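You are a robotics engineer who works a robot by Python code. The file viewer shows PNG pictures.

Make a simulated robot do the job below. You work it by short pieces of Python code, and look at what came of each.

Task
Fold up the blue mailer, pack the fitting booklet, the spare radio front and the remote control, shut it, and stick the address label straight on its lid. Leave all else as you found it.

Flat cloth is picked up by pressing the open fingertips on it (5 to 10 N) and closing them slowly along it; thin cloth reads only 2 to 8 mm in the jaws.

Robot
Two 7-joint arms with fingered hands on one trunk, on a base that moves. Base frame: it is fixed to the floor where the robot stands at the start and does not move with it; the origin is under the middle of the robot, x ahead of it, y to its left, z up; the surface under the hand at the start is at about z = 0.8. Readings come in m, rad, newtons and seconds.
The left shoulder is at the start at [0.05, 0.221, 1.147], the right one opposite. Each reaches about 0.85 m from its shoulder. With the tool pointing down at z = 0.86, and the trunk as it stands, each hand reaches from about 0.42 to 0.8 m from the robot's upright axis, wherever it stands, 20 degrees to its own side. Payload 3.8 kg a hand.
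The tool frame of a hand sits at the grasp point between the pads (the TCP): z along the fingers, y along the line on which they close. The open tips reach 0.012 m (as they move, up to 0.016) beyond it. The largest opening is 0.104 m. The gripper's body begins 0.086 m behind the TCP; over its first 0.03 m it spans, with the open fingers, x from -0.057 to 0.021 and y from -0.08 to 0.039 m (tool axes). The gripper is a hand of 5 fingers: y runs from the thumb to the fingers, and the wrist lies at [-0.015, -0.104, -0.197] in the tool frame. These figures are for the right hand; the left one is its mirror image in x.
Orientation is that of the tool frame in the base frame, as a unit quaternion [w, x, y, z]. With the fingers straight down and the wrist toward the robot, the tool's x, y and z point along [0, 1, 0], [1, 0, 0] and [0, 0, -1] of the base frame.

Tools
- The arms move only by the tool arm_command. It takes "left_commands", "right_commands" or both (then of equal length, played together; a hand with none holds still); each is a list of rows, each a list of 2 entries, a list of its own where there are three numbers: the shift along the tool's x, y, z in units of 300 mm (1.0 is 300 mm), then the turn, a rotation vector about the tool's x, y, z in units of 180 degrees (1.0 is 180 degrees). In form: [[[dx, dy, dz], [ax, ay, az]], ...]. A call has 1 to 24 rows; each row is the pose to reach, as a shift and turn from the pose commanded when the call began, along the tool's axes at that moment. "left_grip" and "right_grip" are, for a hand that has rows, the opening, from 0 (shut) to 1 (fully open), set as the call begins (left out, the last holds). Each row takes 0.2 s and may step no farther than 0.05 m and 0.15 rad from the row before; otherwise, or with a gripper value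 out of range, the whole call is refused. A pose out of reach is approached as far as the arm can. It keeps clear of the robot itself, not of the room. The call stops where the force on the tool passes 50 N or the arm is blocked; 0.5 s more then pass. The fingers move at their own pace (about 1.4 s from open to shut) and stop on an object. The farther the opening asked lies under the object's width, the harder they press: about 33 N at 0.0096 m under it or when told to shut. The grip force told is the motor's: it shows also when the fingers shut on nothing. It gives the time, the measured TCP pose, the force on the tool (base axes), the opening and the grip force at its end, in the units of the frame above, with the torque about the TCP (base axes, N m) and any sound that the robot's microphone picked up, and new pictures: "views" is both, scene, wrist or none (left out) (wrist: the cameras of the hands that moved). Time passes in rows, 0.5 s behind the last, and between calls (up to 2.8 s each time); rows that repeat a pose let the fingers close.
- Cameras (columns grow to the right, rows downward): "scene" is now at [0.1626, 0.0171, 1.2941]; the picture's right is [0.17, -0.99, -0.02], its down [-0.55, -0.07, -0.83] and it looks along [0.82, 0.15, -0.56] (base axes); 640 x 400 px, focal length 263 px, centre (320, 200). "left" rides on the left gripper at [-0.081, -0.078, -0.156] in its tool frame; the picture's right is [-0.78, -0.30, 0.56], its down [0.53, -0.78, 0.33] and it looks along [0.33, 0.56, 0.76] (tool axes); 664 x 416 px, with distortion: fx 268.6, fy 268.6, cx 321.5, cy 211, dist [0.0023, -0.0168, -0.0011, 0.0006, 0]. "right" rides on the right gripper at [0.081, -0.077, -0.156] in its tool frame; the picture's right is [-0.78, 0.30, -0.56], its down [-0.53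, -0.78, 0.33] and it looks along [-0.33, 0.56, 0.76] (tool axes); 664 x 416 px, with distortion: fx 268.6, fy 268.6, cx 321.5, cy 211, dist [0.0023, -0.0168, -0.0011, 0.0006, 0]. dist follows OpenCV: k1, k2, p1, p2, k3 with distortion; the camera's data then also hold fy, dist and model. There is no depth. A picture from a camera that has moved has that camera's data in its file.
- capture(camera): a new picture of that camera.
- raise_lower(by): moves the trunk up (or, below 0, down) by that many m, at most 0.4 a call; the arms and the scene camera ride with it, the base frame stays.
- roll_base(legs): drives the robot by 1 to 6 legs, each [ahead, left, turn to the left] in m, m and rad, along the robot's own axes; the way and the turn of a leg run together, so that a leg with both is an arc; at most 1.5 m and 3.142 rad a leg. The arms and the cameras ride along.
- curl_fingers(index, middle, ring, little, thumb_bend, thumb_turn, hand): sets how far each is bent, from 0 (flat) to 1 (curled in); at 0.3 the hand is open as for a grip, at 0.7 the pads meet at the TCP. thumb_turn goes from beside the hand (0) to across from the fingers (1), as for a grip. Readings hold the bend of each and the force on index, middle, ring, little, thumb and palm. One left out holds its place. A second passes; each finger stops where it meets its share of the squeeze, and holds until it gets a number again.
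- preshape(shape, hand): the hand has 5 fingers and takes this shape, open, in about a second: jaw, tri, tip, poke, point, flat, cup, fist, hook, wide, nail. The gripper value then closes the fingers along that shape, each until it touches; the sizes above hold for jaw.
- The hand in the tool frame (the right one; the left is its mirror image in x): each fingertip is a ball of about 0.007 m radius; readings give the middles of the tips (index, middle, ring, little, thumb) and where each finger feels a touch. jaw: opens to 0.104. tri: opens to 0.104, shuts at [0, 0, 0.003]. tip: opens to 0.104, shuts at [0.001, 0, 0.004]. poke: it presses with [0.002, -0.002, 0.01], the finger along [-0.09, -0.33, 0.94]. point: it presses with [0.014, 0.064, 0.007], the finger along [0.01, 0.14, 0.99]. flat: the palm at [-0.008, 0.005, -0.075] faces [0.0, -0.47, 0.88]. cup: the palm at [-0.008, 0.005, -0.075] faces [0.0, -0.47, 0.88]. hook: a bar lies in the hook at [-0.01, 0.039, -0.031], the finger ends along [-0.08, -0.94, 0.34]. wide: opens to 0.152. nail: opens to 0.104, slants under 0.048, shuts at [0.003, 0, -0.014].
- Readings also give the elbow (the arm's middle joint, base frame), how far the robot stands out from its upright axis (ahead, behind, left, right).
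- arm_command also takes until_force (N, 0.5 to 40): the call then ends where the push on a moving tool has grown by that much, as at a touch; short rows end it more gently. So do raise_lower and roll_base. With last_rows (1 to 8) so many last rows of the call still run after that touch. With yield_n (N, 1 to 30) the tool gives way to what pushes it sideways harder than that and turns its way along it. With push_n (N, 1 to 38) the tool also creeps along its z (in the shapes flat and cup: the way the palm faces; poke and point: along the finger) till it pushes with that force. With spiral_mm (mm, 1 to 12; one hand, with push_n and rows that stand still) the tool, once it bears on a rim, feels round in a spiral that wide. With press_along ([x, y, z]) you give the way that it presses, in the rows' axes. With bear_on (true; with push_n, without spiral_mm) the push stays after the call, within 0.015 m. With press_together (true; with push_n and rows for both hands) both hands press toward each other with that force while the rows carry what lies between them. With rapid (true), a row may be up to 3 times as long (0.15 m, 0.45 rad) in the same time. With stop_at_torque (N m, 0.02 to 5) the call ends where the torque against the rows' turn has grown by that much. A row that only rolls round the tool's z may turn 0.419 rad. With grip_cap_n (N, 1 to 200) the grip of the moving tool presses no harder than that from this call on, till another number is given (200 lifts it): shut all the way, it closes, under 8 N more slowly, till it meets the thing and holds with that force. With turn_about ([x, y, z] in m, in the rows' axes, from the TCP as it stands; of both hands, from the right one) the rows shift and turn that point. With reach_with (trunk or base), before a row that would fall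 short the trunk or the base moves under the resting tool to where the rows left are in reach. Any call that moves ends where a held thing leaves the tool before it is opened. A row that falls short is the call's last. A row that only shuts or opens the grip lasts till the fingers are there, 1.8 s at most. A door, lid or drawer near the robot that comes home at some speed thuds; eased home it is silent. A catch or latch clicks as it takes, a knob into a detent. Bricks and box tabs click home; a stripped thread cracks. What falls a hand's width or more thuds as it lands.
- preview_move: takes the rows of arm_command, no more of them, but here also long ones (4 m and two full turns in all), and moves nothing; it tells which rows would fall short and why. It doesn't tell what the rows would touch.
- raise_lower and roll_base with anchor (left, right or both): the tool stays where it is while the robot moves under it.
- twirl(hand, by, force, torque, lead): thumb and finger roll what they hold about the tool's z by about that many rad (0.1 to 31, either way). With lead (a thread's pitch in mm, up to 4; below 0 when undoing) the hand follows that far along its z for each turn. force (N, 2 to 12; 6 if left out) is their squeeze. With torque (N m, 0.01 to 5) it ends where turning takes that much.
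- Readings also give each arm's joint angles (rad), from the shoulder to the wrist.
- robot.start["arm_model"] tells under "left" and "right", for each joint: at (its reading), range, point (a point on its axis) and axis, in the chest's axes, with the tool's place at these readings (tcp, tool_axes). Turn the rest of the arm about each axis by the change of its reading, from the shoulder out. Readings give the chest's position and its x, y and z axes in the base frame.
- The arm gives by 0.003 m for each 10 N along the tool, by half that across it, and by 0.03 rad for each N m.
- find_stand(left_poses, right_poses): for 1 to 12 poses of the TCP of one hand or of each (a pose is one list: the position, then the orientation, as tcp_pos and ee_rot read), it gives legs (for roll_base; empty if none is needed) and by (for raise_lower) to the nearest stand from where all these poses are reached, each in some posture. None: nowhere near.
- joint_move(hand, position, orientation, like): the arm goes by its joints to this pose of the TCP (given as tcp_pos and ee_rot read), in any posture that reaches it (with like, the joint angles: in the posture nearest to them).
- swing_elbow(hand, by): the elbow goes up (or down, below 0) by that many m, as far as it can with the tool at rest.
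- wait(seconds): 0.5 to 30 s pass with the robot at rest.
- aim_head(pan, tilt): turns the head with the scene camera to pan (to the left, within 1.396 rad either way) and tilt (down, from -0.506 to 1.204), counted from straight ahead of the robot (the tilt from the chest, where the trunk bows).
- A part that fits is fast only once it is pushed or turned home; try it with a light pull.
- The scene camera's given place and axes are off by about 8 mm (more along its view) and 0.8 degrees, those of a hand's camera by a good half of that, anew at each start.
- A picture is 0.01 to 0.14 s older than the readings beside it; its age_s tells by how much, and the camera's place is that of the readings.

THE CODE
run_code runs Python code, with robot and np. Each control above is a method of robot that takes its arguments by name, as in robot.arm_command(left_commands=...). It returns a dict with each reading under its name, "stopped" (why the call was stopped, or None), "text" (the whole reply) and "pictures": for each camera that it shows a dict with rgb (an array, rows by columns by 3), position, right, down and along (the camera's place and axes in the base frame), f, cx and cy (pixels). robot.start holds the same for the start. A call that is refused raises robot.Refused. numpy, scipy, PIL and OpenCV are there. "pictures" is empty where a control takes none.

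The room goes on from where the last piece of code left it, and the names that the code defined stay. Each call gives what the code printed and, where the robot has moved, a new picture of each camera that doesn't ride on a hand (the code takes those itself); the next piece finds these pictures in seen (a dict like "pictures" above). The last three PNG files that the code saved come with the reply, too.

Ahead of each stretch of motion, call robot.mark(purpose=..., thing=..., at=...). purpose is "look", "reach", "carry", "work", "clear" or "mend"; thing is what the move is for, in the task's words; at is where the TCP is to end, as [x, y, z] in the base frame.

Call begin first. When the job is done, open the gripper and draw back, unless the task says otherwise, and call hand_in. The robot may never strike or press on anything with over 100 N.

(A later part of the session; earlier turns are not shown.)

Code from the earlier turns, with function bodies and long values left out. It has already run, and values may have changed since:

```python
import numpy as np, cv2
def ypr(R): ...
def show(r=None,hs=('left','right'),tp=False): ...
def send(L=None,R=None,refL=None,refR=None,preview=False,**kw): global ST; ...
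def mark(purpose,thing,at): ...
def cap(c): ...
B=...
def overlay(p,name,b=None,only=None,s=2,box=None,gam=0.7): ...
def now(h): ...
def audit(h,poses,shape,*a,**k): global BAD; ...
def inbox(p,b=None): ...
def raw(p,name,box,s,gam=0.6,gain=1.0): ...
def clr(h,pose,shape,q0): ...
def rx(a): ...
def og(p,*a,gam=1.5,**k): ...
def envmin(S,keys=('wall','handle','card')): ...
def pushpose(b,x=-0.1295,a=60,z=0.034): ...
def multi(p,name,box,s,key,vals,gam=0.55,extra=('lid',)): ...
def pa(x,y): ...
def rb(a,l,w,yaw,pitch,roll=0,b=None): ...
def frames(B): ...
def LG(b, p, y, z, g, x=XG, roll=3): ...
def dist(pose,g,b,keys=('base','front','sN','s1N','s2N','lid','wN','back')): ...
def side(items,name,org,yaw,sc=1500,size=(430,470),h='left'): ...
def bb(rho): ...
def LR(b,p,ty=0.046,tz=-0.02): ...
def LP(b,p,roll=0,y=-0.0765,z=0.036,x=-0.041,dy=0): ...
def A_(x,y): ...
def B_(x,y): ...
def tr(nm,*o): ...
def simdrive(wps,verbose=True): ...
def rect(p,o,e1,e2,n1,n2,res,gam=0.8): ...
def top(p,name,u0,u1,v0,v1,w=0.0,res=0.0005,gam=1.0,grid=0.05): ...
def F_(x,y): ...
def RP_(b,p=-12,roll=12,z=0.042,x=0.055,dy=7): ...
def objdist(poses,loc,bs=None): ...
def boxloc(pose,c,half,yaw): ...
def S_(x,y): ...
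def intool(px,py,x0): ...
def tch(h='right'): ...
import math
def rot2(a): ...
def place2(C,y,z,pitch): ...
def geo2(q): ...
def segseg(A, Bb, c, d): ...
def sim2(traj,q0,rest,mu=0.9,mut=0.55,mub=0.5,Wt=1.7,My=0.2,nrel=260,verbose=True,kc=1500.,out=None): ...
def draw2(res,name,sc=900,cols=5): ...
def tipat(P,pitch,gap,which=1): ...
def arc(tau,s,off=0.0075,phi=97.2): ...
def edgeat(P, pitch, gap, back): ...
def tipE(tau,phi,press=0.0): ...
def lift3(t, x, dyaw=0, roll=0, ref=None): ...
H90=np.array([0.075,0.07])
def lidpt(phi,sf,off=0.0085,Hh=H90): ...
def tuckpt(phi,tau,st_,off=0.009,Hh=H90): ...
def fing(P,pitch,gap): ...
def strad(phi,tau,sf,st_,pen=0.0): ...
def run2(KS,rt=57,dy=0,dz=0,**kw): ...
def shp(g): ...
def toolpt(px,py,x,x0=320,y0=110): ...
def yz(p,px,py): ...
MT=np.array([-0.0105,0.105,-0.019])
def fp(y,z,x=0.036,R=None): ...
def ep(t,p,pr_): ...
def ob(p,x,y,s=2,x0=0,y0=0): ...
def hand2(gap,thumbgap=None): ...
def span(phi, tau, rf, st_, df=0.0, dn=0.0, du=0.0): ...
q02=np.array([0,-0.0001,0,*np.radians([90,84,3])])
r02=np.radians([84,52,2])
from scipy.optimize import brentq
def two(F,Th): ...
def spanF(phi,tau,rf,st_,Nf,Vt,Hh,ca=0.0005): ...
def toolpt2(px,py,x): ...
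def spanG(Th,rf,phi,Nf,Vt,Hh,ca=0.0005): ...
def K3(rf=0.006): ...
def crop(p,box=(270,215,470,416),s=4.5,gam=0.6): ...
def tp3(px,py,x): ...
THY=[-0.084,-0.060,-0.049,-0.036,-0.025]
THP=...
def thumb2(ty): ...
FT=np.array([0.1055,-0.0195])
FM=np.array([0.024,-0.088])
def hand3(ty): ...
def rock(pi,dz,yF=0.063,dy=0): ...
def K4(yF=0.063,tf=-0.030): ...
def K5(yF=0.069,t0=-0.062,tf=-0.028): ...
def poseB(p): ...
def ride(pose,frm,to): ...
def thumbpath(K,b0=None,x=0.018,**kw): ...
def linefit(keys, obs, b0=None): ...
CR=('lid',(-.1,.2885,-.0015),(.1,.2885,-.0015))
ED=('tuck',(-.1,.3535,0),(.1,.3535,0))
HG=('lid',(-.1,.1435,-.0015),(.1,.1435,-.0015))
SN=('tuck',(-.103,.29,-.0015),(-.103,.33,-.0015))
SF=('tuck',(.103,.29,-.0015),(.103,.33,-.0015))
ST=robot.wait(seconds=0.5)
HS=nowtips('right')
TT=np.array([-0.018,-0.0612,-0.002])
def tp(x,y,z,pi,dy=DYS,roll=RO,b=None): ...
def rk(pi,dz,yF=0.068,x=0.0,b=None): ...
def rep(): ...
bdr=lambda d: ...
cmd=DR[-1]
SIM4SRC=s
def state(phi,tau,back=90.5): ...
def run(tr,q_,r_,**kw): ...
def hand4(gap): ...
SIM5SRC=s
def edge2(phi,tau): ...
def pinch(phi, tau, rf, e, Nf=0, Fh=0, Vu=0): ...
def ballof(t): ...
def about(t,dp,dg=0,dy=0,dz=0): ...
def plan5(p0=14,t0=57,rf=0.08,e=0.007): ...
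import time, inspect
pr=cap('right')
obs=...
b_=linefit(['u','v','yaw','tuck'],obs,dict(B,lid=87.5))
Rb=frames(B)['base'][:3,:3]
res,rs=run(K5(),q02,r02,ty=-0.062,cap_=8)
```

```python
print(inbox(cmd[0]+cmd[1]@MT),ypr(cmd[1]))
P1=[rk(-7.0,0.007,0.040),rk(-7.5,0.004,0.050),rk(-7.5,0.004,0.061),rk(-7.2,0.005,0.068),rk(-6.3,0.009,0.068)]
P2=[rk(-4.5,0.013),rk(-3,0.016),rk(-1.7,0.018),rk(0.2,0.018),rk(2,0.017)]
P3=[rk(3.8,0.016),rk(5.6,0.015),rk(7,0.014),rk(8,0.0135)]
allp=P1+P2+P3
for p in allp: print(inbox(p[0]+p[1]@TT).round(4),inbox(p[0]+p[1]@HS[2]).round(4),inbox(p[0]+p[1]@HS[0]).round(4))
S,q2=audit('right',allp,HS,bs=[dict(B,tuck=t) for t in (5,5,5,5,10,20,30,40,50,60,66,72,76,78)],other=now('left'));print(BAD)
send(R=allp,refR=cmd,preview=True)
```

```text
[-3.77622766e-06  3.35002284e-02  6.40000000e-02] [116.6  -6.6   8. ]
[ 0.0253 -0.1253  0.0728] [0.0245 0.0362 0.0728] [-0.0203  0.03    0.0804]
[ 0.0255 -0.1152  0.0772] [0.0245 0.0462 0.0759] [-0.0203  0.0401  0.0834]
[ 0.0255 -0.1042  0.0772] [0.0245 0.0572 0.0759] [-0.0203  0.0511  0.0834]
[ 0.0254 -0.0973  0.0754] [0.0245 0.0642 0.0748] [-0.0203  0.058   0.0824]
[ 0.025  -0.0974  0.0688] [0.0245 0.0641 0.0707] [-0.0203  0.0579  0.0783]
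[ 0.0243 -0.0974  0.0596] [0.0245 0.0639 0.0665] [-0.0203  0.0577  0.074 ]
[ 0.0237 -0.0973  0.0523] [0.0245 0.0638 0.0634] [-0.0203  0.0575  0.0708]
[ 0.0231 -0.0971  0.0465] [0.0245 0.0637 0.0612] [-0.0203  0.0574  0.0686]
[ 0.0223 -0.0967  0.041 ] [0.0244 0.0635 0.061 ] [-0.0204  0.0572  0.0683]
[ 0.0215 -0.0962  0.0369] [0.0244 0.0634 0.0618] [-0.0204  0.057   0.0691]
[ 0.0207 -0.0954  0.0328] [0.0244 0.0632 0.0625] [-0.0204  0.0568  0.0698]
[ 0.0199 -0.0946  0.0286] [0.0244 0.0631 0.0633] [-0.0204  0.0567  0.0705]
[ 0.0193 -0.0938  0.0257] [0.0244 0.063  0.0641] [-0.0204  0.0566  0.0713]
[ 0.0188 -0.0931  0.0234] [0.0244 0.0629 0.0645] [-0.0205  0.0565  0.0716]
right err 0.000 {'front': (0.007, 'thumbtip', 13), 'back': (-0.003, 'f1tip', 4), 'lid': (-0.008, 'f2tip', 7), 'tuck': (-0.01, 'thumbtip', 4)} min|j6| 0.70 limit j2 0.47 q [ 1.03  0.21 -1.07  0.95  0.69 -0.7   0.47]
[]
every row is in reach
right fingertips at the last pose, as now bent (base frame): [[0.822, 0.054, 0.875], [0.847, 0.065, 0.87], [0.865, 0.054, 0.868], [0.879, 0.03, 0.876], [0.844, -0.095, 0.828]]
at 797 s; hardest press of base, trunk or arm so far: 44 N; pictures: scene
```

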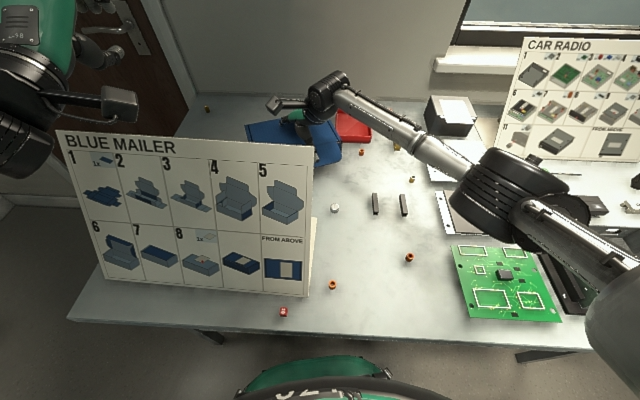

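```python
mark('work','blue mailer tuck flap',P3[-1][0])
r=send(R=P1,refR=cmd);cmd=P1[-1];show(hs=('right',));rep()
pr=cap('right');overlay(pr,'ro.png',only=['lid','tuck','front','sN','sF'])
```

```text
t 798.7 stopped: None []
  right [0.1316 0.0325 0.0711] [117.7  -5.9   7.8] F [-0.9 -2.8  8.7] gap 0.1477 ff [0.0, 4.1, 0.1, 0.0, 5.4, 0.0] elb [ 0.4  -0.29  0.31] [('right_touch', [None, [-0.0134, 0.1064, -0.0156], None, None, [-0.0258, -0.0598, 0.0002]])]
  tips [[0.0001, 0.0728, 0.0771], [0.0213, 0.0664, 0.0799], [0.0316, -0.0945, 0.0777]] thumb tool [-0.0263 -0.0619 -0.0055] touch [[-0.0002, 0.0715, 0.0724], [0.0301, -0.0932, 0.072]] Fbox [-1.9 -2.2  8.7]
at 799 s; hardest press of base, trunk or arm so far: 44 N; pictures: scene, ro.png
```

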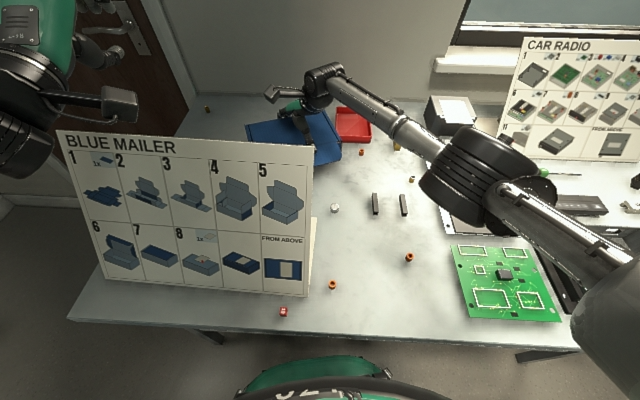

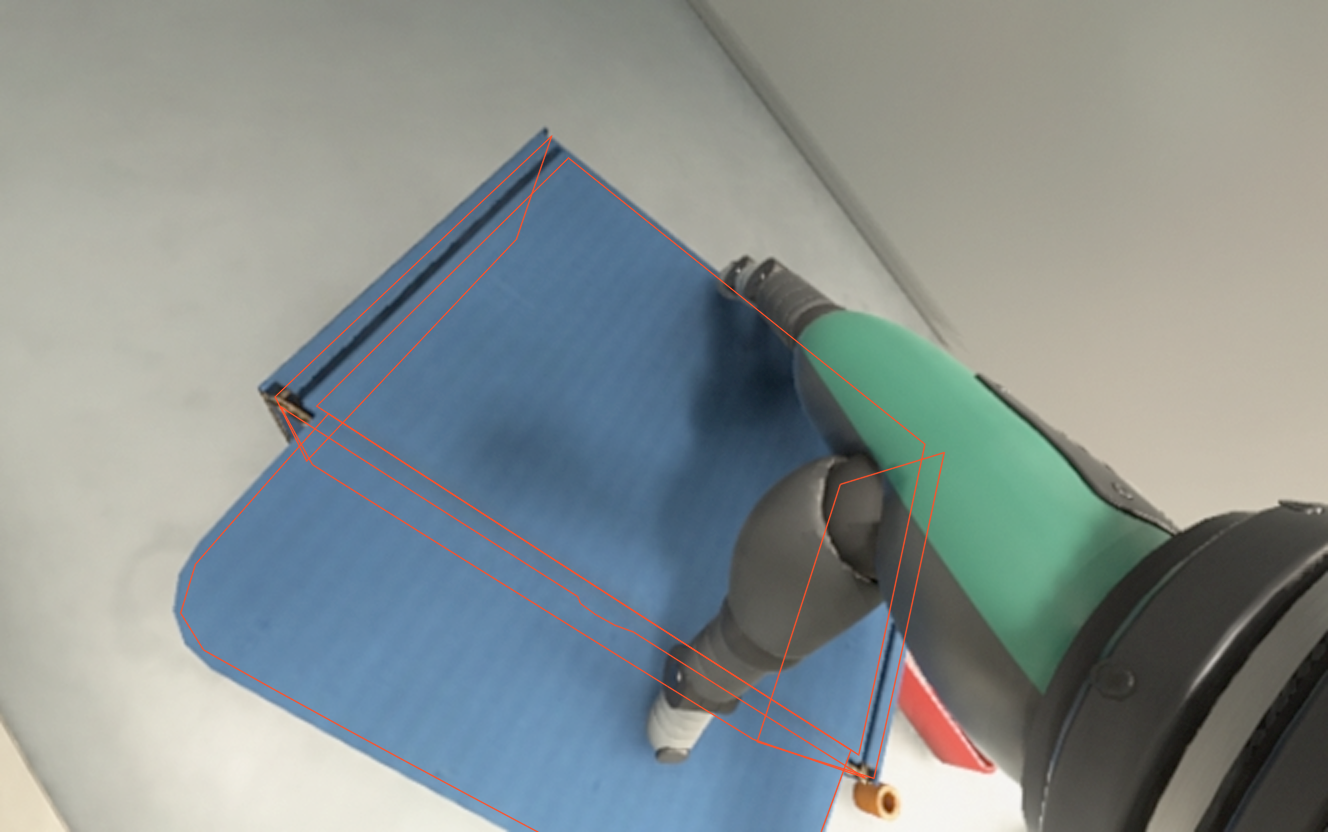

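```python
P2=[rk(-4.5,0.013,0.066),rk(-3,0.016,0.065),rk(-1.7,0.018,0.064),rk(0.2,0.018,0.064),rk(2,0.017,0.064)]
r=send(R=P2,refR=cmd);cmd=P2[-1];show(hs=('right',));rep()
B.update(tuck=50)
pr=cap('right');overlay(pr,'ro.png',only=['lid','tuck','front','sN','sF'])
```

```text
t 800.2 stopped: None []
  right [0.1316 0.0294 0.0541] [117.8   2.3   7.1] F [ 1.3 -1.  18.5] gap 0.1522 ff [0.0, 3.3, 2.4, 0.0, 10.5, 0.1] elb [ 0.43 -0.3   0.27] [('right_touch', [None, [-0.0116, 0.1087, -0.0166], [-0.0348, 0.0994, -0.0212], None, [-0.0297, -0.0624, -0.0044]])]
  tips [[-0.0018, 0.0688, 0.0781], [0.0225, 0.0618, 0.0778], [0.0334, -0.1024, 0.0553]] thumb tool [-0.0294 -0.0661 -0.0091] touch [[-0.0014, 0.0692, 0.072], [0.0231, 0.0623, 0.0734], [0.0327, -0.0986, 0.0508]] Fbox [ 0.8 -1.4 18.5]
at 800 s; hardest press of base, trunk or arm so far: 44 N; pictures: scene, ro.png
```

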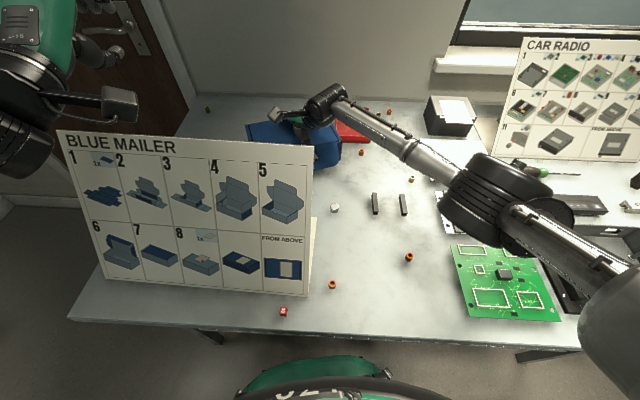

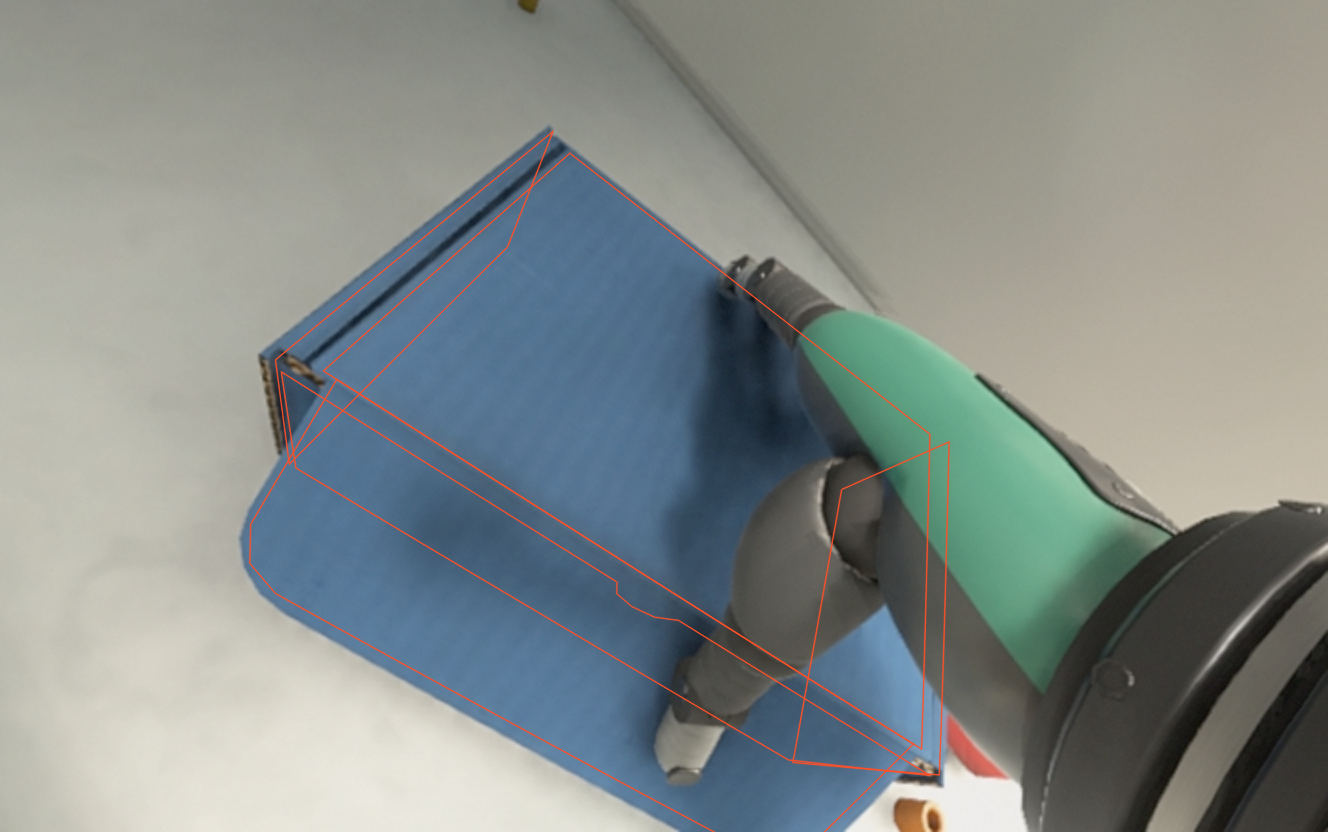

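```python
P3=[rk(3.8,0.0165,0.064),rk(5.6,0.016,0.0645),rk(7,0.0155,0.065),rk(8.5,0.015,0.065)]
r=send(R=P3,refR=cmd);cmd=P3[-1];show(hs=('right',));rep()
B.update(tuck=62)
pr=cap('right');overlay(pr,'ro.png',only=['lid','tuck','front','sN','sF'])
```

```text
t 801.4 stopped: None []
  right [0.1295 0.0313 0.0474] [117.    7.3   7. ] F [ 2.  -6.8 24.5] gap 0.1567 ff [0.1, 0.1, 3.3, 0.0, 18.7, 0.1] elb [ 0.44 -0.3   0.26] [('right_touch', [None, None, [-0.0345, 0.0955, -0.0178], None, [-0.0309, -0.0656, -0.0081]])]
  tips [[-0.0002, 0.0666, 0.0789], [0.0229, 0.0596, 0.0774], [0.0326, -0.104, 0.045]] thumb tool [-0.0307 -0.0692 -0.0118] touch [[0.024, 0.0585, 0.0713], [0.032, -0.1, 0.0418]] Fbox [-0.7 -7.  24.5]
at 801 s; hardest press of base, trunk or arm so far: 44 N; pictures: scene, ro.png
```

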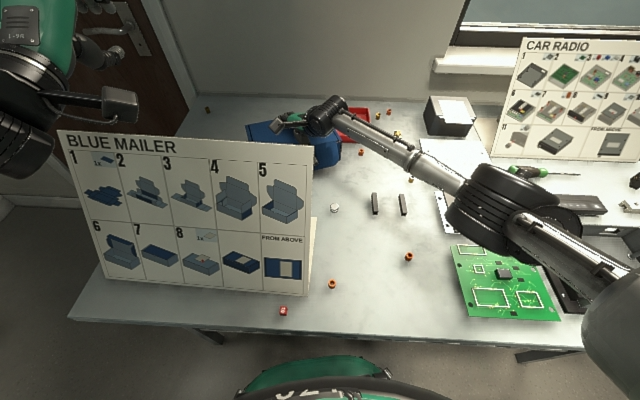

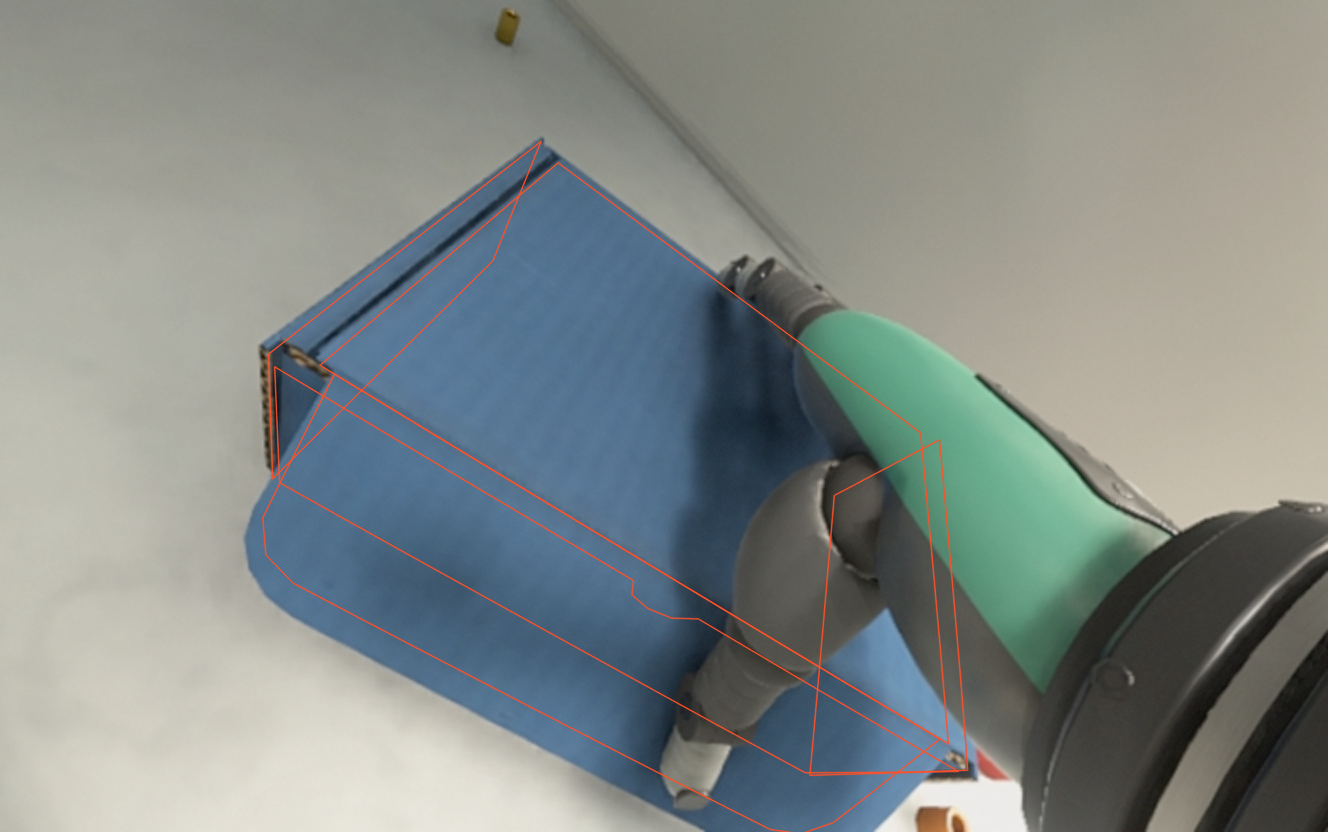

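```python
obs=[ob(pr,300,621)+ED,ob(pr,680,819)+ED,ob(pr,290,448)+SN,ob(pr,900,808)+SF,ob(pr,620,198)+HG,ob(pr,700,260)+HG,ob(pr,290,323)+('sN',(-.188,-.07,-.0015),(-.188,.07,-.0015)),ob(pr,500,170)+('sN',(-.188,-.07,-.0015),(-.188,.07,-.0015)),ob(pr,261,400)+('sN',(-.12,-.0765,-.0015),(-.18,-.0765,-.0015)),ob(pr,420,421)+CR,ob(pr,620,539)+CR]
b_=linefit(['u','v','yaw','lid','tuck'],obs)
raw(pr,'r.png',(100,140,260,300),7)
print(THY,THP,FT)
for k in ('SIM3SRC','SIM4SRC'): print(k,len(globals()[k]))
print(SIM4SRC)
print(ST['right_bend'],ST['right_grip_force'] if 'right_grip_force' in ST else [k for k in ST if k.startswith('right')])
```

```text
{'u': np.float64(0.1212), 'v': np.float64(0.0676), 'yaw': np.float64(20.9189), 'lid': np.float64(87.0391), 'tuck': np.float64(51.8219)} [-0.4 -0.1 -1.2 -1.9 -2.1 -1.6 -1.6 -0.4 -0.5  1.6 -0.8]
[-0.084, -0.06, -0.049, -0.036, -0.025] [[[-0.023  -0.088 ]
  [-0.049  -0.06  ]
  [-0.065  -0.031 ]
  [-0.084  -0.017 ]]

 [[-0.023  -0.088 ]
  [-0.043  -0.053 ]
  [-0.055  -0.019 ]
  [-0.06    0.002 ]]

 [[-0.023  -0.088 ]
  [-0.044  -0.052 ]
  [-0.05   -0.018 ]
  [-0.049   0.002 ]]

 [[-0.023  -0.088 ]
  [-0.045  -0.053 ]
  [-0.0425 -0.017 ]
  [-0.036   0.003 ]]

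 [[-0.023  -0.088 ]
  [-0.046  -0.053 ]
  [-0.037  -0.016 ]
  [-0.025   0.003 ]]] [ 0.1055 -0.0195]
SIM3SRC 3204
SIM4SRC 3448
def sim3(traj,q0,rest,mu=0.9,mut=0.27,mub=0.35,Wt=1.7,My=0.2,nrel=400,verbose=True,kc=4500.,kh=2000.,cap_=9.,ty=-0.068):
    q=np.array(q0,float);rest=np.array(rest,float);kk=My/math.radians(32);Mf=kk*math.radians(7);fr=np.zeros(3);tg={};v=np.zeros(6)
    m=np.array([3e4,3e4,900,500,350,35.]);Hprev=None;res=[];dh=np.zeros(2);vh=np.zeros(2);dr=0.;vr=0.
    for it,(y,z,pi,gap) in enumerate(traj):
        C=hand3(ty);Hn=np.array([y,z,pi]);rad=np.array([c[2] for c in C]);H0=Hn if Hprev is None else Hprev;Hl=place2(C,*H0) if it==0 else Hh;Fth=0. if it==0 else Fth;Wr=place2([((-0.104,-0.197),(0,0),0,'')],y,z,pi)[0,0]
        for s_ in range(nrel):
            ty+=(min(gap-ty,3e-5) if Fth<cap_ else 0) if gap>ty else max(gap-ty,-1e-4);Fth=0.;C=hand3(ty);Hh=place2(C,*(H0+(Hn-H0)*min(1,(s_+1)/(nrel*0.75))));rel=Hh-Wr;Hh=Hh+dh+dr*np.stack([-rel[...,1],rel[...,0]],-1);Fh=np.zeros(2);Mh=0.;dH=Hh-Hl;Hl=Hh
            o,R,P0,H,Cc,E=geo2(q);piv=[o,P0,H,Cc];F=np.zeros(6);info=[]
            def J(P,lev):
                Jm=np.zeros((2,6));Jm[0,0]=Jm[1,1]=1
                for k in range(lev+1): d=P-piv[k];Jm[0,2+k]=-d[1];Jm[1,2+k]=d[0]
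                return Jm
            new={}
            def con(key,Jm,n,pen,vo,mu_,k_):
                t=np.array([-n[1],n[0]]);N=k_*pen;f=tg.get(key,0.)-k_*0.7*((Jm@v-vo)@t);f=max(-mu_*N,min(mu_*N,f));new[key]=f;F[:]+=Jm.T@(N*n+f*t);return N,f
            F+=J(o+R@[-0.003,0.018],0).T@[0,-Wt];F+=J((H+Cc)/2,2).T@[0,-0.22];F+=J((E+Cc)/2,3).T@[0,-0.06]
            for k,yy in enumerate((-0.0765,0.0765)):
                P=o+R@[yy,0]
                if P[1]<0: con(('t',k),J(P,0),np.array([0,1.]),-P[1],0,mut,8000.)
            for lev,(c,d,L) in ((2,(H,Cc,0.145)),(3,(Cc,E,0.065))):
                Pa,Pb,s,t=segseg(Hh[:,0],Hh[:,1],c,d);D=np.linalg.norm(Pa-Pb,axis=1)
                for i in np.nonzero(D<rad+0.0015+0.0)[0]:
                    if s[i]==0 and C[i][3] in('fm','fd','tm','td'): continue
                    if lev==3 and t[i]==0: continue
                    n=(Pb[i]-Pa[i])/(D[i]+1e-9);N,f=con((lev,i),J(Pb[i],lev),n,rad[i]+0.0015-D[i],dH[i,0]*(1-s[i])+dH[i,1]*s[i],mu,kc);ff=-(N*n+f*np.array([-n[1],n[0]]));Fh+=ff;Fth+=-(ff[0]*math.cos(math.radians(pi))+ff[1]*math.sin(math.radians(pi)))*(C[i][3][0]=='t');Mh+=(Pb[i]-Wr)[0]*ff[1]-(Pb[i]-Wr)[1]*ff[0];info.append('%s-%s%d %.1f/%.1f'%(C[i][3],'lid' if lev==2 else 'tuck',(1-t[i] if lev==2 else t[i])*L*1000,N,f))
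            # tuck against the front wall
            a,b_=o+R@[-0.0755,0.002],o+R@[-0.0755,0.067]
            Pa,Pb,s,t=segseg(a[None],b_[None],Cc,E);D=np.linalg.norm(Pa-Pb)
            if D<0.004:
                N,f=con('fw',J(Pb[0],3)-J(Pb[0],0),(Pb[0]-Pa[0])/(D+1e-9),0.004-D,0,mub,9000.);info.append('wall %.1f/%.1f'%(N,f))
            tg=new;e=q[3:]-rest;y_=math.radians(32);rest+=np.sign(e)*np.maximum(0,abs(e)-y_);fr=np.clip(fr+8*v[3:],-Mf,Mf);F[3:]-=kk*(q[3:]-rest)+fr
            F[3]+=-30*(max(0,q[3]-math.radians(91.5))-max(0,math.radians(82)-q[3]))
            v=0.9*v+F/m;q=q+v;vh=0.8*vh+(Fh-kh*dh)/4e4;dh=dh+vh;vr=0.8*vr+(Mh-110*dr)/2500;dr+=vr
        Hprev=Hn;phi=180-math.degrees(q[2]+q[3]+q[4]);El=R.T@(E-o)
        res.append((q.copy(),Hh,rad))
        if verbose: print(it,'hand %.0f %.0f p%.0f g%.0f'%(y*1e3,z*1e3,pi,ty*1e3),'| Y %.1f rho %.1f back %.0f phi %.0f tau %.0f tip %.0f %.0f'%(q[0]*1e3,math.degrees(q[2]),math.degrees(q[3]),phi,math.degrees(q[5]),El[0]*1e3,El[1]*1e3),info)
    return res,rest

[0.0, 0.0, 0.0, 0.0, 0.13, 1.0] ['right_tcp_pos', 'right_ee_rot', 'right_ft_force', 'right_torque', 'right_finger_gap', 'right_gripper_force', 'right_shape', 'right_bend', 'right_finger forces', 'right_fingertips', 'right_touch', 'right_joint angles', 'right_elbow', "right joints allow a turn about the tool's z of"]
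at 801 s; hardest press of base, trunk or arm so far: 44 N; pictures: r.png
```

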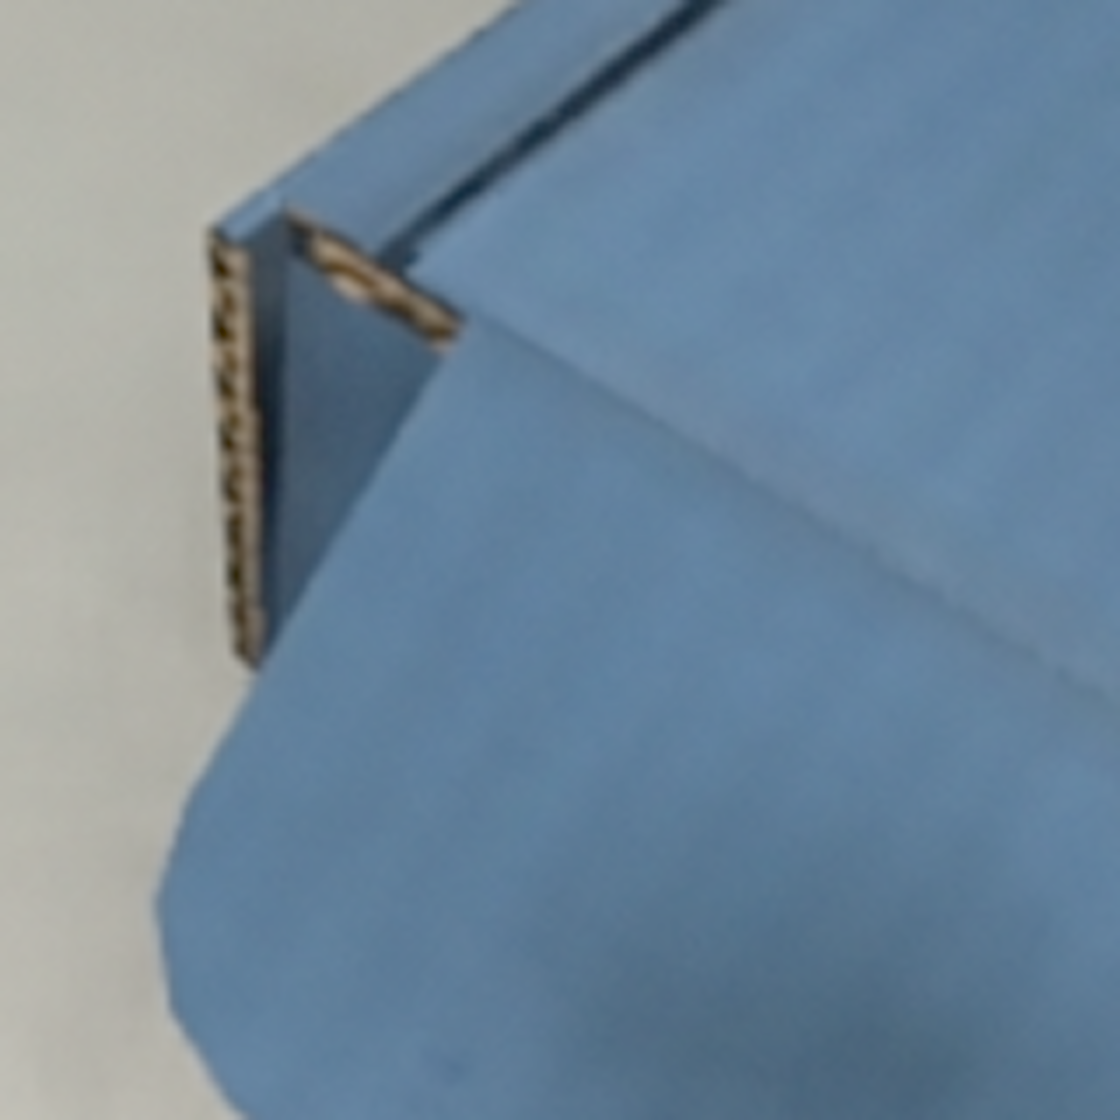

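```python
B.update(b_);Rb=frames(B)['base'][:3,:3]; bx,by,bz=Rb.T
try:
    import numba; print(numba.__version__)
except Exception as e: print(e)
import shutil; print(shutil.which('gcc'),shutil.which('cc'))
import os; print(os.cpu_count())
t0=time.time();res,rs=run(K5()[:3],q02,r02,ty=-0.062,cap_=8);print(time.time()-t0)
```

```text
No module named 'numba'
None None
2
0 hand -38 85 p-12 g-62 | Y 0.0 rho 0.0 back 92 phi 7 tau 3 tip -136 91 ['td-tuck28 0.7/0.3']
1 hand -38 61 p-5 g-62 | Y 0.1 rho 0.2 back 92 phi 0 tau 16 tip -135 54 ['fd-lid141 3.4/1.5', 'td-tuck26 5.9/-1.6', 'wall 6.1/0.0']
2 hand -37 48 p-1 g-62 | Y 0.3 rho 0.4 back 92 phi 0 tau 40 tip -123 31 ['fd-lid141 5.7/0.4', 'td-tuck27 11.6/-5.3', 'wall 16.1/-1.5']
2.2662618160247803
at 801 s; hardest press of base, trunk or arm so far: 44 N; pictures: none, as the robot has not moved
```

```python
import cmath
TY6=[-0.075,-0.060,-0.049,-0.036,-0.025]
TP6=np.array(THP,float).copy();TP6[0]=[(-0.023,-0.088),(-0.049,-0.06),(-0.064,-0.034),(-0.075,-0.0185)];TP6[1,3,1]=-0.002;TP6[2,3,1]=0.001
TC6=[[complex(p[0],-p[1]) for p in t] for t in TP6]   # tool (y,z) -> y - i z
def th6(ty):
    i=min(max(int(np.searchsorted(TY6,ty))-1,0),3);f=(ty-TY6[i])/(TY6[i+1]-TY6[i])
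    return [a+(b-a)*f for a,b in zip(TC6[i],TC6[i+1])],[(b-a)/(TY6[i+1]-TY6[i]) for a,b in zip(TC6[i],TC6[i+1])]
dot=lambda a,b:a.real*b.real+a.imag*b.imag
crs=lambda a,b:a.real*b.imag-a.imag*b.real
def ss6(A,Bb,c,d):
    u=Bb-A;v=d-c;uu=dot(u,u);vv=dot(v,v);best=None
    for P,s in ((A,0.),(Bb,1.)):
        t=min(1.,max(0.,dot(P-c,v)/vv));Q=c+t*v;D=abs(P-Q)
        if best is None or D<best[0]: best=(D,P,Q,s,t)
    for Q,t in ((c,0.),(d,1.)):
        s=min(1.,max(0.,dot(Q-A,u)/uu));P=A+s*u;D=abs(P-Q)
        if D<best[0]: best=(D,P,Q,s,t)
    return best
def sim6(traj,S=None,mu=0.55,mut=0.46,mub=0.46,Wt=2.0,My=0.2,nrel=500,verbose=True,kc=4500.,kh=1400.,kt=3300.,q0=None,rest=None,fing=None):
    import copy
    if S is None: S=dict(q=list(q0),rest=list(rest),fr=[0,0,0],tg={},v=[0]*6,dh=0j,dr=0.,ty=traj[0][3],H=traj[0],Hl=None)
    S=copy.deepcopy(S);q,rest,fr,tg,v,dh,dr,ty,H0,Hl=[S[k] for k in ('q','rest','fr','tg','v','dh','dr','ty','H','Hl')]
    kk=My/math.radians(32);Mf=kk*math.radians(7);y_=math.radians(32);m=[3e4,3e4,900,500,350,35.];vh=0j;vr=0.;vt=0.;res=[]
    fm=complex(FM[0],-FM[1]);ft=complex(FT[0],-FT[1]);fa=fm+(ft-fm)*.55;fb=fm+(ft-fm)*.82
    names=['fm','fd','th','tm','td'];rad=[0.008,0.007,0.015,0.0095,0.008]
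    for it,Hn in enumerate(traj):
        for s_ in range(nrel):
            f_=min(1,(s_+1)/(nrel*0.75));y,z,pi,tc=[a+(b-a)*f_ for a,b in zip(H0,Hn)]
            t,dt=th6(ty);Rr=cmath.exp(1j*math.radians(pi));o_=complex(y,z);Wr=o_+Rr*complex(-0.104,0.197);Rd=cmath.exp(1j*dr)
            pl_=lambda p:Wr+dh+(o_+Rr*p-Wr)*Rd
            Hh=[(pl_(a),pl_(b)) for a,b in ((fa,fb),(fb,ft),(t[0],t[0]+(t[1]-t[0])*.8),(t[1],t[2]),(t[2],t[3]))];dT=[None,None,(dt[0],dt[1]*.8),(dt[1],dt[2]),(dt[2],dt[3])]
            if Hl is None: Hl=Hh
            R=cmath.exp(1j*q[2]);o=complex(q[0],q[1]);P0=o+R*complex(0.075,0.0015);a1=q[2]+q[3];H=P0+0.0685*cmath.exp(1j*a1);a2=a1+q[4];Cc=H+0.145*cmath.exp(1j*a2);a3=a2+q[5];E=Cc+0.065*cmath.exp(1j*a3)
            piv=(o,P0,H,Cc);F=[0.]*6;info=[];new={};Fh=0j;Mh=0.;Qt=0.
            def app(P,lev,f):
                F[0]+=f.real;F[1]+=f.imag
                for k in range(lev+1): F[2+k]+=crs(P-piv[k],f)
            def vel(P,lev):
                w=complex(v[0],v[1])
                for k in range(lev+1): w+=1j*(P-piv[k])*v[2+k]
                return w
            def con(key,rv,n,pen,mu_,k_):
                tt=1j*n;N=k_*pen;f=max(-mu_*N,min(mu_*N,tg.get(key,0.)-k_*0.7*dot(rv,tt)));new[key]=f;return N*n+f*tt,N,f
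            app(o+R*complex(-0.003,0.018),0,-1j*Wt);app((H+Cc)/2,2,-0.22j);app((E+Cc)/2,3,-0.06j)
            for k,yy in enumerate((-0.0765,0.0765)):
                P=o+R*yy
                if P.imag<0: app(P,0,con(('t',k),vel(P,0),1j,-P.imag,mut,8000.)[0])
            wa,wb=o+R*complex(-0.0755,0.002),o+R*complex(-0.0755,0.067)
            for lev,c,d,L in ((2,H,Cc,0.145),(3,Cc,E,0.065),(0,wa,wb,0.065)):
                for i in ((0,1,2,3,4) if lev==2 else (2,3,4) if lev==3 else (4,)):
                    D,Pa,Pb,s,t_=ss6(Hh[i][0],Hh[i][1],c,d)
                    if D>=rad[i]+0.0015 or (s==0 and i in (1,4)) or (lev==3 and t_==0): continue
                    n=(Pb-Pa)/(D+1e-9);f,N,ff=con((lev,i),vel(Pb,lev)-((Hh[i][0]-Hl[i][0])*(1-s)+(Hh[i][1]-Hl[i][1])*s),n,rad[i]+0.0015-D,mu,kc);app(Pb,lev,f);Fh-=f;Mh-=crs(Pb-Wr,f)
                    if dT[i]: Qt-=dot(f,Rr*(dT[i][0]*(1-s)+dT[i][1]*s))
                    if s_==nrel-1: info.append('%s-%s%d %.1f/%.1f'%(names[i],{2:'lid',3:'tuck',0:'FRONT'}[lev],(1-t_ if lev==2 else t_)*L*1000,N,ff))
            D,Pa,Pb,s,t_=ss6(wa,wb,Cc,E)
            if D<0.004:
                f,N,ff=con('fw',vel(Pb,3)-vel(Pb,0),(Pb-Pa)/(D+1e-9),0.004-D,mub,9000.);app(Pb,3,f);app(Pb,0,-f);info.append('wall %.1f/%.1f'%(N,ff))
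            tg=new;Hl=Hh
            for k in range(3):
                e=q[3+k]-rest[k]
                if abs(e)>y_: rest[k]+=math.copysign(abs(e)-y_,e)
                fr[k]=max(-Mf,min(Mf,fr[k]+8*v[3+k]));F[3+k]-=kk*(q[3+k]-rest[k])+fr[k]
            F[3]-=150*max(0,q[3]-math.radians(91.3))-30*max(0,math.radians(82)-q[3])
            for k in range(6): v[k]=0.9*v[k]+F[k]/m[k];q[k]+=v[k]
            vh=0.8*vh+(Fh-kh*dh)/4e4;dh+=vh;vr=0.8*vr+(Mh-110*dr)/2500;dr+=vr;vt=0.8*vt+(Qt+kt*(tc-ty))/8e4;ty+=vt
        H0=Hn;phi=180-math.degrees(q[2]+q[3]+q[4]);El=(E-o)/R
        res.append((np.array(q),np.array([[(a.real,a.imag),(b.real,b.imag)] for a,b in Hh]),rad))
        if verbose: print(it,'hand %.0f %.0f p%.0f t%.0f'%(Hn[0]*1e3,Hn[1]*1e3,Hn[2],Hn[3]*1e3),'| ty %.0f ball %.0f %.0f fy %.0f Y %.1f rho %.1f phi %.0f tau %.0f tip %.0f %.0f F %.1f %.1f'%(ty*1e3,Hh[4][1].real*1e3,Hh[4][1].imag*1e3,Hh[1][1].real*1e3,q[0]*1e3,math.degrees(q[2]),phi,math.degrees(q[5]),El.real*1e3,El.imag*1e3,Fh.real,Fh.imag),info)
    return res,dict(q=q,rest=rest,fr=fr,tg=tg,v=v,dh=dh,dr=dr,ty=ty,H=H0,Hl=Hl)
HIST=[rock(p,dz,yF)+(-0.061,) for p,dz,yF in ((-12,-0.004,0.068),(-6.3,0.009,0.068),(-3,0.016,0.065),(2,0.017,0.064),(5.6,0.016,0.0645),(8.5,0.015,0.065))]
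for mu,mub in ((0.5,0.46),(0.6,0.46),(0.6,0.6),(0.8,0.6)):
    t0=time.time();print(mu,mub);res,S6=sim6(HIST,q0=q02,rest=np.radians([84,62,2]),mu=mu,mub=mub)
print(time.time()-t0)
```

```text
0.5 0.46
0 hand -39 85 p-12 t-61 | ty -61 ball -98 101 fy 68 Y 0.0 rho 0.0 phi 8 tau 3 tip -134 95 F -0.0 0.3 ['td-tuck30 0.3/0.1']
1 hand -39 62 p-6 t-61 | ty -62 ball -100 78 fy 68 Y 0.1 rho -0.2 phi 1 tau 4 tip -136 67 F -1.4 7.7 ['fd-lid139 5.6/1.4', 'td-tuck27 2.1/-0.1', 'wall 1.4/-0.0']
2 hand -41 49 p-3 t-61 | ty -63 ball -101 68 fy 68 Y 0.0 rho 0.2 phi 0 tau 20 tip -133 50 F -0.1 14.6 ['fd-lid139 7.1/1.1', 'td-tuck28 6.8/-3.4', 'wall 8.4/0.0']
3 hand -41 38 p2 t-61 | ty -65 ball -104 56 fy 66 Y 0.0 rho 0.5 phi 0 tau 37 tip -124 34 F -0.3 16.7 ['fd-lid138 5.5/-1.6', 'td-tuck33 10.2/-5.1', 'wall 16.5/1.2']
4 hand -39 33 p6 t-61 | ty -66 ball -103 47 fy 65 Y 0.2 rho 0.4 phi 1 tau 50 tip -115 24 F -1.7 15.8 ['fd-lid137 5.3/-2.6', 'td-tuck39 10.2/-5.1', 'wall 22.7/3.7']
5 hand -36 29 p8 t-61 | ty -66 ball -103 39 fy 65 Y 0.3 rho 0.4 phi 1 tau 58 tip -108 19 F -3.0 14.8 ['fd-lid136 5.2/-2.6', 'td-tuck44 10.0/-5.0', 'wall 28.4/4.8']
0.6 0.46
0 hand -39 85 p-12 t-61 | ty -61 ball -98 101 fy 68 Y 0.0 rho 0.0 phi 8 tau 3 tip -134 95 F -0.0 0.3 ['td-tuck30 0.3/0.1']
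1 hand -39 62 p-6 t-61 | ty -62 ball -100 78 fy 68 Y 0.1 rho -0.2 phi 1 tau 4 tip -136 67 F -1.5 7.7 ['fd-lid139 5.7/1.4', 'td-tuck27 2.1/0.0', 'wall 1.4/-0.0']
2 hand -41 49 p-3 t-61 | ty -63 ball -101 68 fy 68 Y 0.0 rho 0.2 phi 0 tau 20 tip -133 50 F -0.1 14.8 ['fd-lid139 6.9/1.7', 'td-tuck28 6.8/-4.1', 'wall 8.6/-0.1']
3 hand -41 38 p2 t-61 | ty -65 ball -104 57 fy 66 Y 0.0 rho 0.5 phi 0 tau 36 tip -125 34 F -0.2 17.0 ['fd-lid138 5.0/-0.8', 'td-tuck33 10.3/-6.2', 'wall 17.0/0.8']
4 hand -39 33 p6 t-61 | ty -66 ball -103 47 fy 66 Y 0.1 rho 0.5 phi 1 tau 50 tip -115 24 F -1.2 16.1 ['fd-lid138 4.6/-2.5', 'td-tuck38 10.4/-6.2', 'wall 23.3/3.0']
5 hand -36 29 p8 t-61 | ty -66 ball -103 39 fy 65 Y 0.2 rho 0.5 phi 1 tau 58 tip -108 19 F -2.5 15.1 ['fd-lid137 4.5/-2.7', 'td-tuck43 10.2/-6.1', 'wall 28.9/4.1']
0.6 0.6
0 hand -39 85 p-12 t-61 | ty -61 ball -98 101 fy 68 Y 0.0 rho 0.0 phi 8 tau 3 tip -134 95 F -0.0 0.3 ['td-tuck30 0.3/0.1']
1 hand -39 62 p-6 t-61 | ty -62 ball -100 78 fy 68 Y 0.1 rho -0.2 phi 1 tau 4 tip -136 67 F -1.5 7.7 ['fd-lid139 5.7/1.4', 'td-tuck27 2.1/0.0', 'wall 1.4/-0.0']
2 hand -41 49 p-3 t-61 | ty -63 ball -101 68 fy 68 Y 0.0 rho 0.2 phi 0 tau 20 tip -133 50 F -0.1 14.8 ['fd-lid139 6.9/1.7', 'td-tuck28 6.8/-4.1', 'wall 8.6/-0.1']
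3 hand -41 38 p2 t-61 | ty -65 ball -104 57 fy 66 Y 0.0 rho 0.5 phi 0 tau 36 tip -125 34 F -0.2 17.0 ['fd-lid138 5.0/-0.8', 'td-tuck33 10.3/-6.2', 'wall 17.0/0.8']
4 hand -39 33 p6 t-61 | ty -66 ball -103 47 fy 66 Y 0.1 rho 0.5 phi 1 tau 50 tip -115 24 F -1.2 16.1 ['fd-lid138 4.6/-2.5', 'td-tuck38 10.4/-6.2', 'wall 23.3/3.0']
5 hand -36 29 p8 t-61 | ty -66 ball -103 39 fy 65 Y 0.2 rho 0.5 phi 1 tau 58 tip -108 19 F -2.5 15.1 ['fd-lid137 4.5/-2.7', 'td-tuck43 10.2/-6.1', 'wall 28.9/4.1']
0.8 0.6
0 hand -39 85 p-12 t-61 | ty -61 ball -98 101 fy 68 Y 0.0 rho 0.0 phi 8 tau 3 tip -134 95 F -0.0 0.3 ['td-tuck30 0.3/0.1']
1 hand -39 62 p-6 t-61 | ty -62 ball -100 78 fy 68 Y 0.2 rho -0.2 phi 1 tau 4 tip -136 67 F -1.7 7.8 ['fd-lid139 5.7/1.4', 'td-tuck28 2.0/0.3', 'wall 1.4/-0.0']
2 hand -41 49 p-3 t-61 | ty -63 ball -101 68 fy 68 Y -0.0 rho 0.2 phi 0 tau 19 tip -133 50 F 0.1 15.0 ['fd-lid139 6.5/2.9', 'td-tuck28 7.0/-5.5', 'wall 9.1/-0.3']
3 hand -41 38 p2 t-61 | ty -65 ball -103 57 fy 66 Y 0.0 rho 0.7 phi 0 tau 35 tip -125 35 F 0.0 17.6 ['fd-lid139 4.0/0.8', 'td-tuck32 10.6/-8.5', 'wall 18.1/-0.1']
4 hand -39 33 p6 t-61 | ty -66 ball -103 47 fy 66 Y 0.1 rho 0.7 phi 0 tau 49 tip -116 25 F -1.0 16.8 ['fd-lid138 3.4/-1.2', 'td-tuck37 10.6/-8.4', 'wall 24.1/1.9']
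5 hand -36 29 p8 t-61 | ty -66 ball -102 39 fy 65 Y 0.2 rho 0.6 phi 1 tau 57 tip -109 19 F -1.9 15.8 ['fd-lid138 3.2/-2.2', 'td-tuck42 10.4/-8.3', 'wall 29.8/2.7']
0.6271588802337646
at 801 s; hardest press of base, trunk or arm so far: 44 N; pictures: none, as the robot has not moved
```

```python
def hookpose(ball,ty,pen):
    # thumb ball at 'ball'; the straight fingers lie on the hinge edge (or lid), pressed in by pen
    t=th6(ty)[0][3];fm=complex(FM[0],-FM[1]);ft=complex(FT[0],-FT[1]);Hh=complex(*H90)
    def d(pi):
        Rr=cmath.exp(1j*math.radians(pi));o=complex(*ball)-Rr*t;a,b=o+Rr*fm,o+Rr*ft;u=(b-a)/abs(b-a)
        if dot(Hh-b,u)<0: return -crs(u,Hh-b)-0.0085+pen
        if b.real<Hh.real: return b.imag-Hh.imag-0.0085+pen
        return math.copysign(abs(b-Hh),b.imag-Hh.imag)-0.0085+pen if b.imag>Hh.imag else -crs(u,Hh-b)-0.0085+pen
    pi=brentq(d,-45,25);o=complex(*ball)-cmath.exp(1j*math.radians(pi))*t
    return (o.real,o.imag,pi,ty)
def stk(phi,tau,s,ty,pen=0.008,off=(0.004,0)): return hookpose(tuckpt(phi,tau,s)+off,ty,pen)
def plan6(s=0.044,ty=-0.061,pen=0.008):
    return [stk(p,t,s,ty,pen,o) for p,t,o in ((2,58,(0.005,-0.003)),(4,66,(0.005,-0.001)),(7,74,(0.005,0)),(11,82,(0.005,0.001)),(16,90,(0.005,0.001)),(22,97,(0.005,0.001)),(28,103,(0.005,0.001)),(31,107,(0.005,0.001)))]
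for mu in (0.5,0.6,0.7):
    print(mu);res,S6=sim6(HIST[:5],q0=q02,rest=np.radians([84,62,2]),mu=mu,verbose=False)
    res,S7=sim6(plan6(),S6,mu=mu)
draw2(res,'a.png',cols=4)
```

```text
0.5
0 hand -36 42 p5 t-61 | ty -64 ball -103 50 fy 65 Y 0.3 rho 0.1 phi 1 tau 49 tip -116 26 F -3.7 8.6 ['fd-lid137 3.5/-1.8', 'td-tuck37 7.6/-0.1', 'wall 17.8/7.8']
1 hand -32 45 p3 t-61 | ty -64 ball -99 53 fy 69 Y 3.5 rho -0.2 phi 2 tau 49 tip -116 28 F -4.6 7.8 ['fd-lid137 5.2/-1.6', 'td-tuck36 6.5/2.4', 'wall 10.4/4.8']
2 hand -28 48 p1 t-61 | ty -63 ball -94 59 fy 74 Y 7.4 rho -0.3 phi 2 tau 44 tip -120 32 F -5.0 8.6 ['fd-lid137 6.6/0.5', 'td-tuck33 4.6/2.3', 'wall 4.5/1.8']
3 hand -25 52 p-4 t-61 | ty -62 ball -87 70 fy 81 Y 8.1 rho -0.6 phi 3 tau 33 tip -122 45 F -4.1 12.1 ['fd-lid138 10.5/2.7', 'td-tuck29 2.3/1.0', 'wall 1.4/0.6']
4 hand -21 57 p-11 t-61 | ty -61 ball -78 84 fy 89 Y 7.8 rho -1.9 phi 7 tau 27 tip -120 58 F -2.7 16.7 ['fd-lid138 15.8/4.4', 'td-tuck27 0.5/0.1']
5 hand -18 63 p-18 t-61 | ty -61 ball -68 101 fy 96 Y 8.1 rho -8.6 phi 14 tau 27 tip -120 58 F 0.5 22.5 ['fd-lid138 21.7/4.6', 'td-tuck27 0.4/-0.0']
6 hand -15 69 p-26 t-61 | ty -61 ball -56 117 fy 103 Y 9.1 rho -15.7 phi 20 tau 26 tip -120 57 F 5.6 27.9 ['fd-lid137 28.1/4.3', 'td-tuck28 0.1/-0.0']
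7 hand -13 71 p-31 t-61 | ty -61 ball -47 125 fy 108 Y 10.5 rho -20.5 phi 24 tau 25 tip -120 53 F 9.4 31.5 ['fd-lid137 32.5/4.0', 'td-tuck28 0.2/-0.1', 'wall 0.4/-0.1']
0.6
0 hand -36 42 p5 t-61 | ty -65 ball -102 51 fy 66 Y 0.3 rho 0.2 phi 1 tau 49 tip -116 26 F -3.2 8.9 ['fd-lid137 2.8/-1.7', 'td-tuck36 7.8/-1.2', 'wall 18.3/7.2']
1 hand -32 45 p3 t-61 | ty -64 ball -99 54 fy 69 Y 2.8 rho -0.1 phi 2 tau 49 tip -116 28 F -4.8 8.1 ['fd-lid137 4.8/-1.3', 'td-tuck36 6.9/1.9', 'wall 12.0/5.5']
2 hand -28 48 p1 t-61 | ty -63 ball -94 59 fy 74 Y 7.1 rho -0.3 phi 3 tau 45 tip -119 32 F -4.9 8.4 ['fd-lid137 6.8/-0.1', 'td-tuck33 4.8/2.8', 'wall 3.9/1.4']
3 hand -25 52 p-4 t-61 | ty -62 ball -87 70 fy 82 Y 7.5 rho -0.6 phi 4 tau 33 tip -122 44 F -4.0 12.1 ['fd-lid138 10.5/2.2', 'td-tuck28 2.5/1.4', 'wall 1.4/0.6']
4 hand -21 57 p-11 t-61 | ty -61 ball -78 84 fy 89 Y 7.3 rho -1.9 phi 7 tau 27 tip -120 58 F -2.7 16.7 ['fd-lid138 15.7/4.3', 'td-tuck27 0.6/0.2']
5 hand -18 63 p-18 t-61 | ty -61 ball -68 101 fy 96 Y 7.5 rho -8.6 phi 14 tau 27 tip -120 58 F 0.5 22.4 ['fd-lid138 21.5/4.5', 'td-tuck27 0.5/0.1']
6 hand -15 69 p-26 t-61 | ty -61 ball -56 117 fy 103 Y 8.6 rho -15.6 phi 20 tau 26 tip -120 57 F 5.6 27.9 ['fd-lid138 27.9/4.3', 'td-tuck27 0.1/-0.1']
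7 hand -13 71 p-31 t-61 | ty -61 ball -47 125 fy 108 Y 9.9 rho -20.5 phi 24 tau 25 tip -120 53 F 9.4 31.4 ['fd-lid137 32.3/3.9', 'td-tuck28 0.3/-0.0', 'wall 0.4/-0.0']
0.7
0 hand -36 42 p5 t-61 | ty -65 ball -102 51 fy 66 Y 0.3 rho 0.3 phi 1 tau 49 tip -116 26 F -2.9 9.2 ['fd-lid137 2.3/-1.6', 'td-tuck36 8.0/-2.0', 'wall 18.6/6.6']
1 hand -32 45 p3 t-61 | ty -64 ball -100 54 fy 69 Y 2.3 rho -0.1 phi 2 tau 48 tip -117 28 F -4.9 8.4 ['fd-lid138 4.5/-1.1', 'td-tuck35 7.1/1.4', 'wall 13.1/6.0']
2 hand -28 48 p1 t-61 | ty -63 ball -94 59 fy 74 Y 7.1 rho -0.4 phi 3 tau 45 tip -119 31 F -4.8 8.3 ['fd-lid138 7.0/-0.6', 'td-tuck33 4.9/3.4', 'wall 3.4/1.2']
3 hand -25 52 p-4 t-61 | ty -62 ball -87 70 fy 82 Y 7.3 rho -0.6 phi 4 tau 34 tip -121 44 F -3.9 12.0 ['fd-lid138 10.5/1.8', 'td-tuck28 2.7/1.7', 'wall 1.3/0.6']
4 hand -21 57 p-11 t-61 | ty -61 ball -78 84 fy 89 Y 7.1 rho -1.9 phi 7 tau 27 tip -120 58 F -2.7 16.7 ['fd-lid139 15.7/4.1', 'td-tuck26 0.7/0.3']
5 hand -18 63 p-18 t-61 | ty -61 ball -68 101 fy 96 Y 7.3 rho -8.5 phi 13 tau 26 tip -120 58 F 0.5 22.4 ['fd-lid138 21.5/4.4', 'td-tuck27 0.5/0.1']
6 hand -15 69 p-26 t-61 | ty -61 ball -56 117 fy 103 Y 8.3 rho -15.5 phi 20 tau 25 tip -120 57 F 5.5 27.8 ['fd-lid138 27.9/4.3', 'td-tuck27 0.2/-0.1']
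7 hand -13 71 p-31 t-61 | ty -61 ball -47 125 fy 108 Y 9.7 rho -20.4 phi 24 tau 25 tip -120 54 F 9.4 31.3 ['fd-lid138 32.2/3.8', 'td-tuck27 0.3/0.0', 'wall 0.3/-0.0']
at 801 s; hardest press of base, trunk or arm so far: 44 N; pictures: a.png
```

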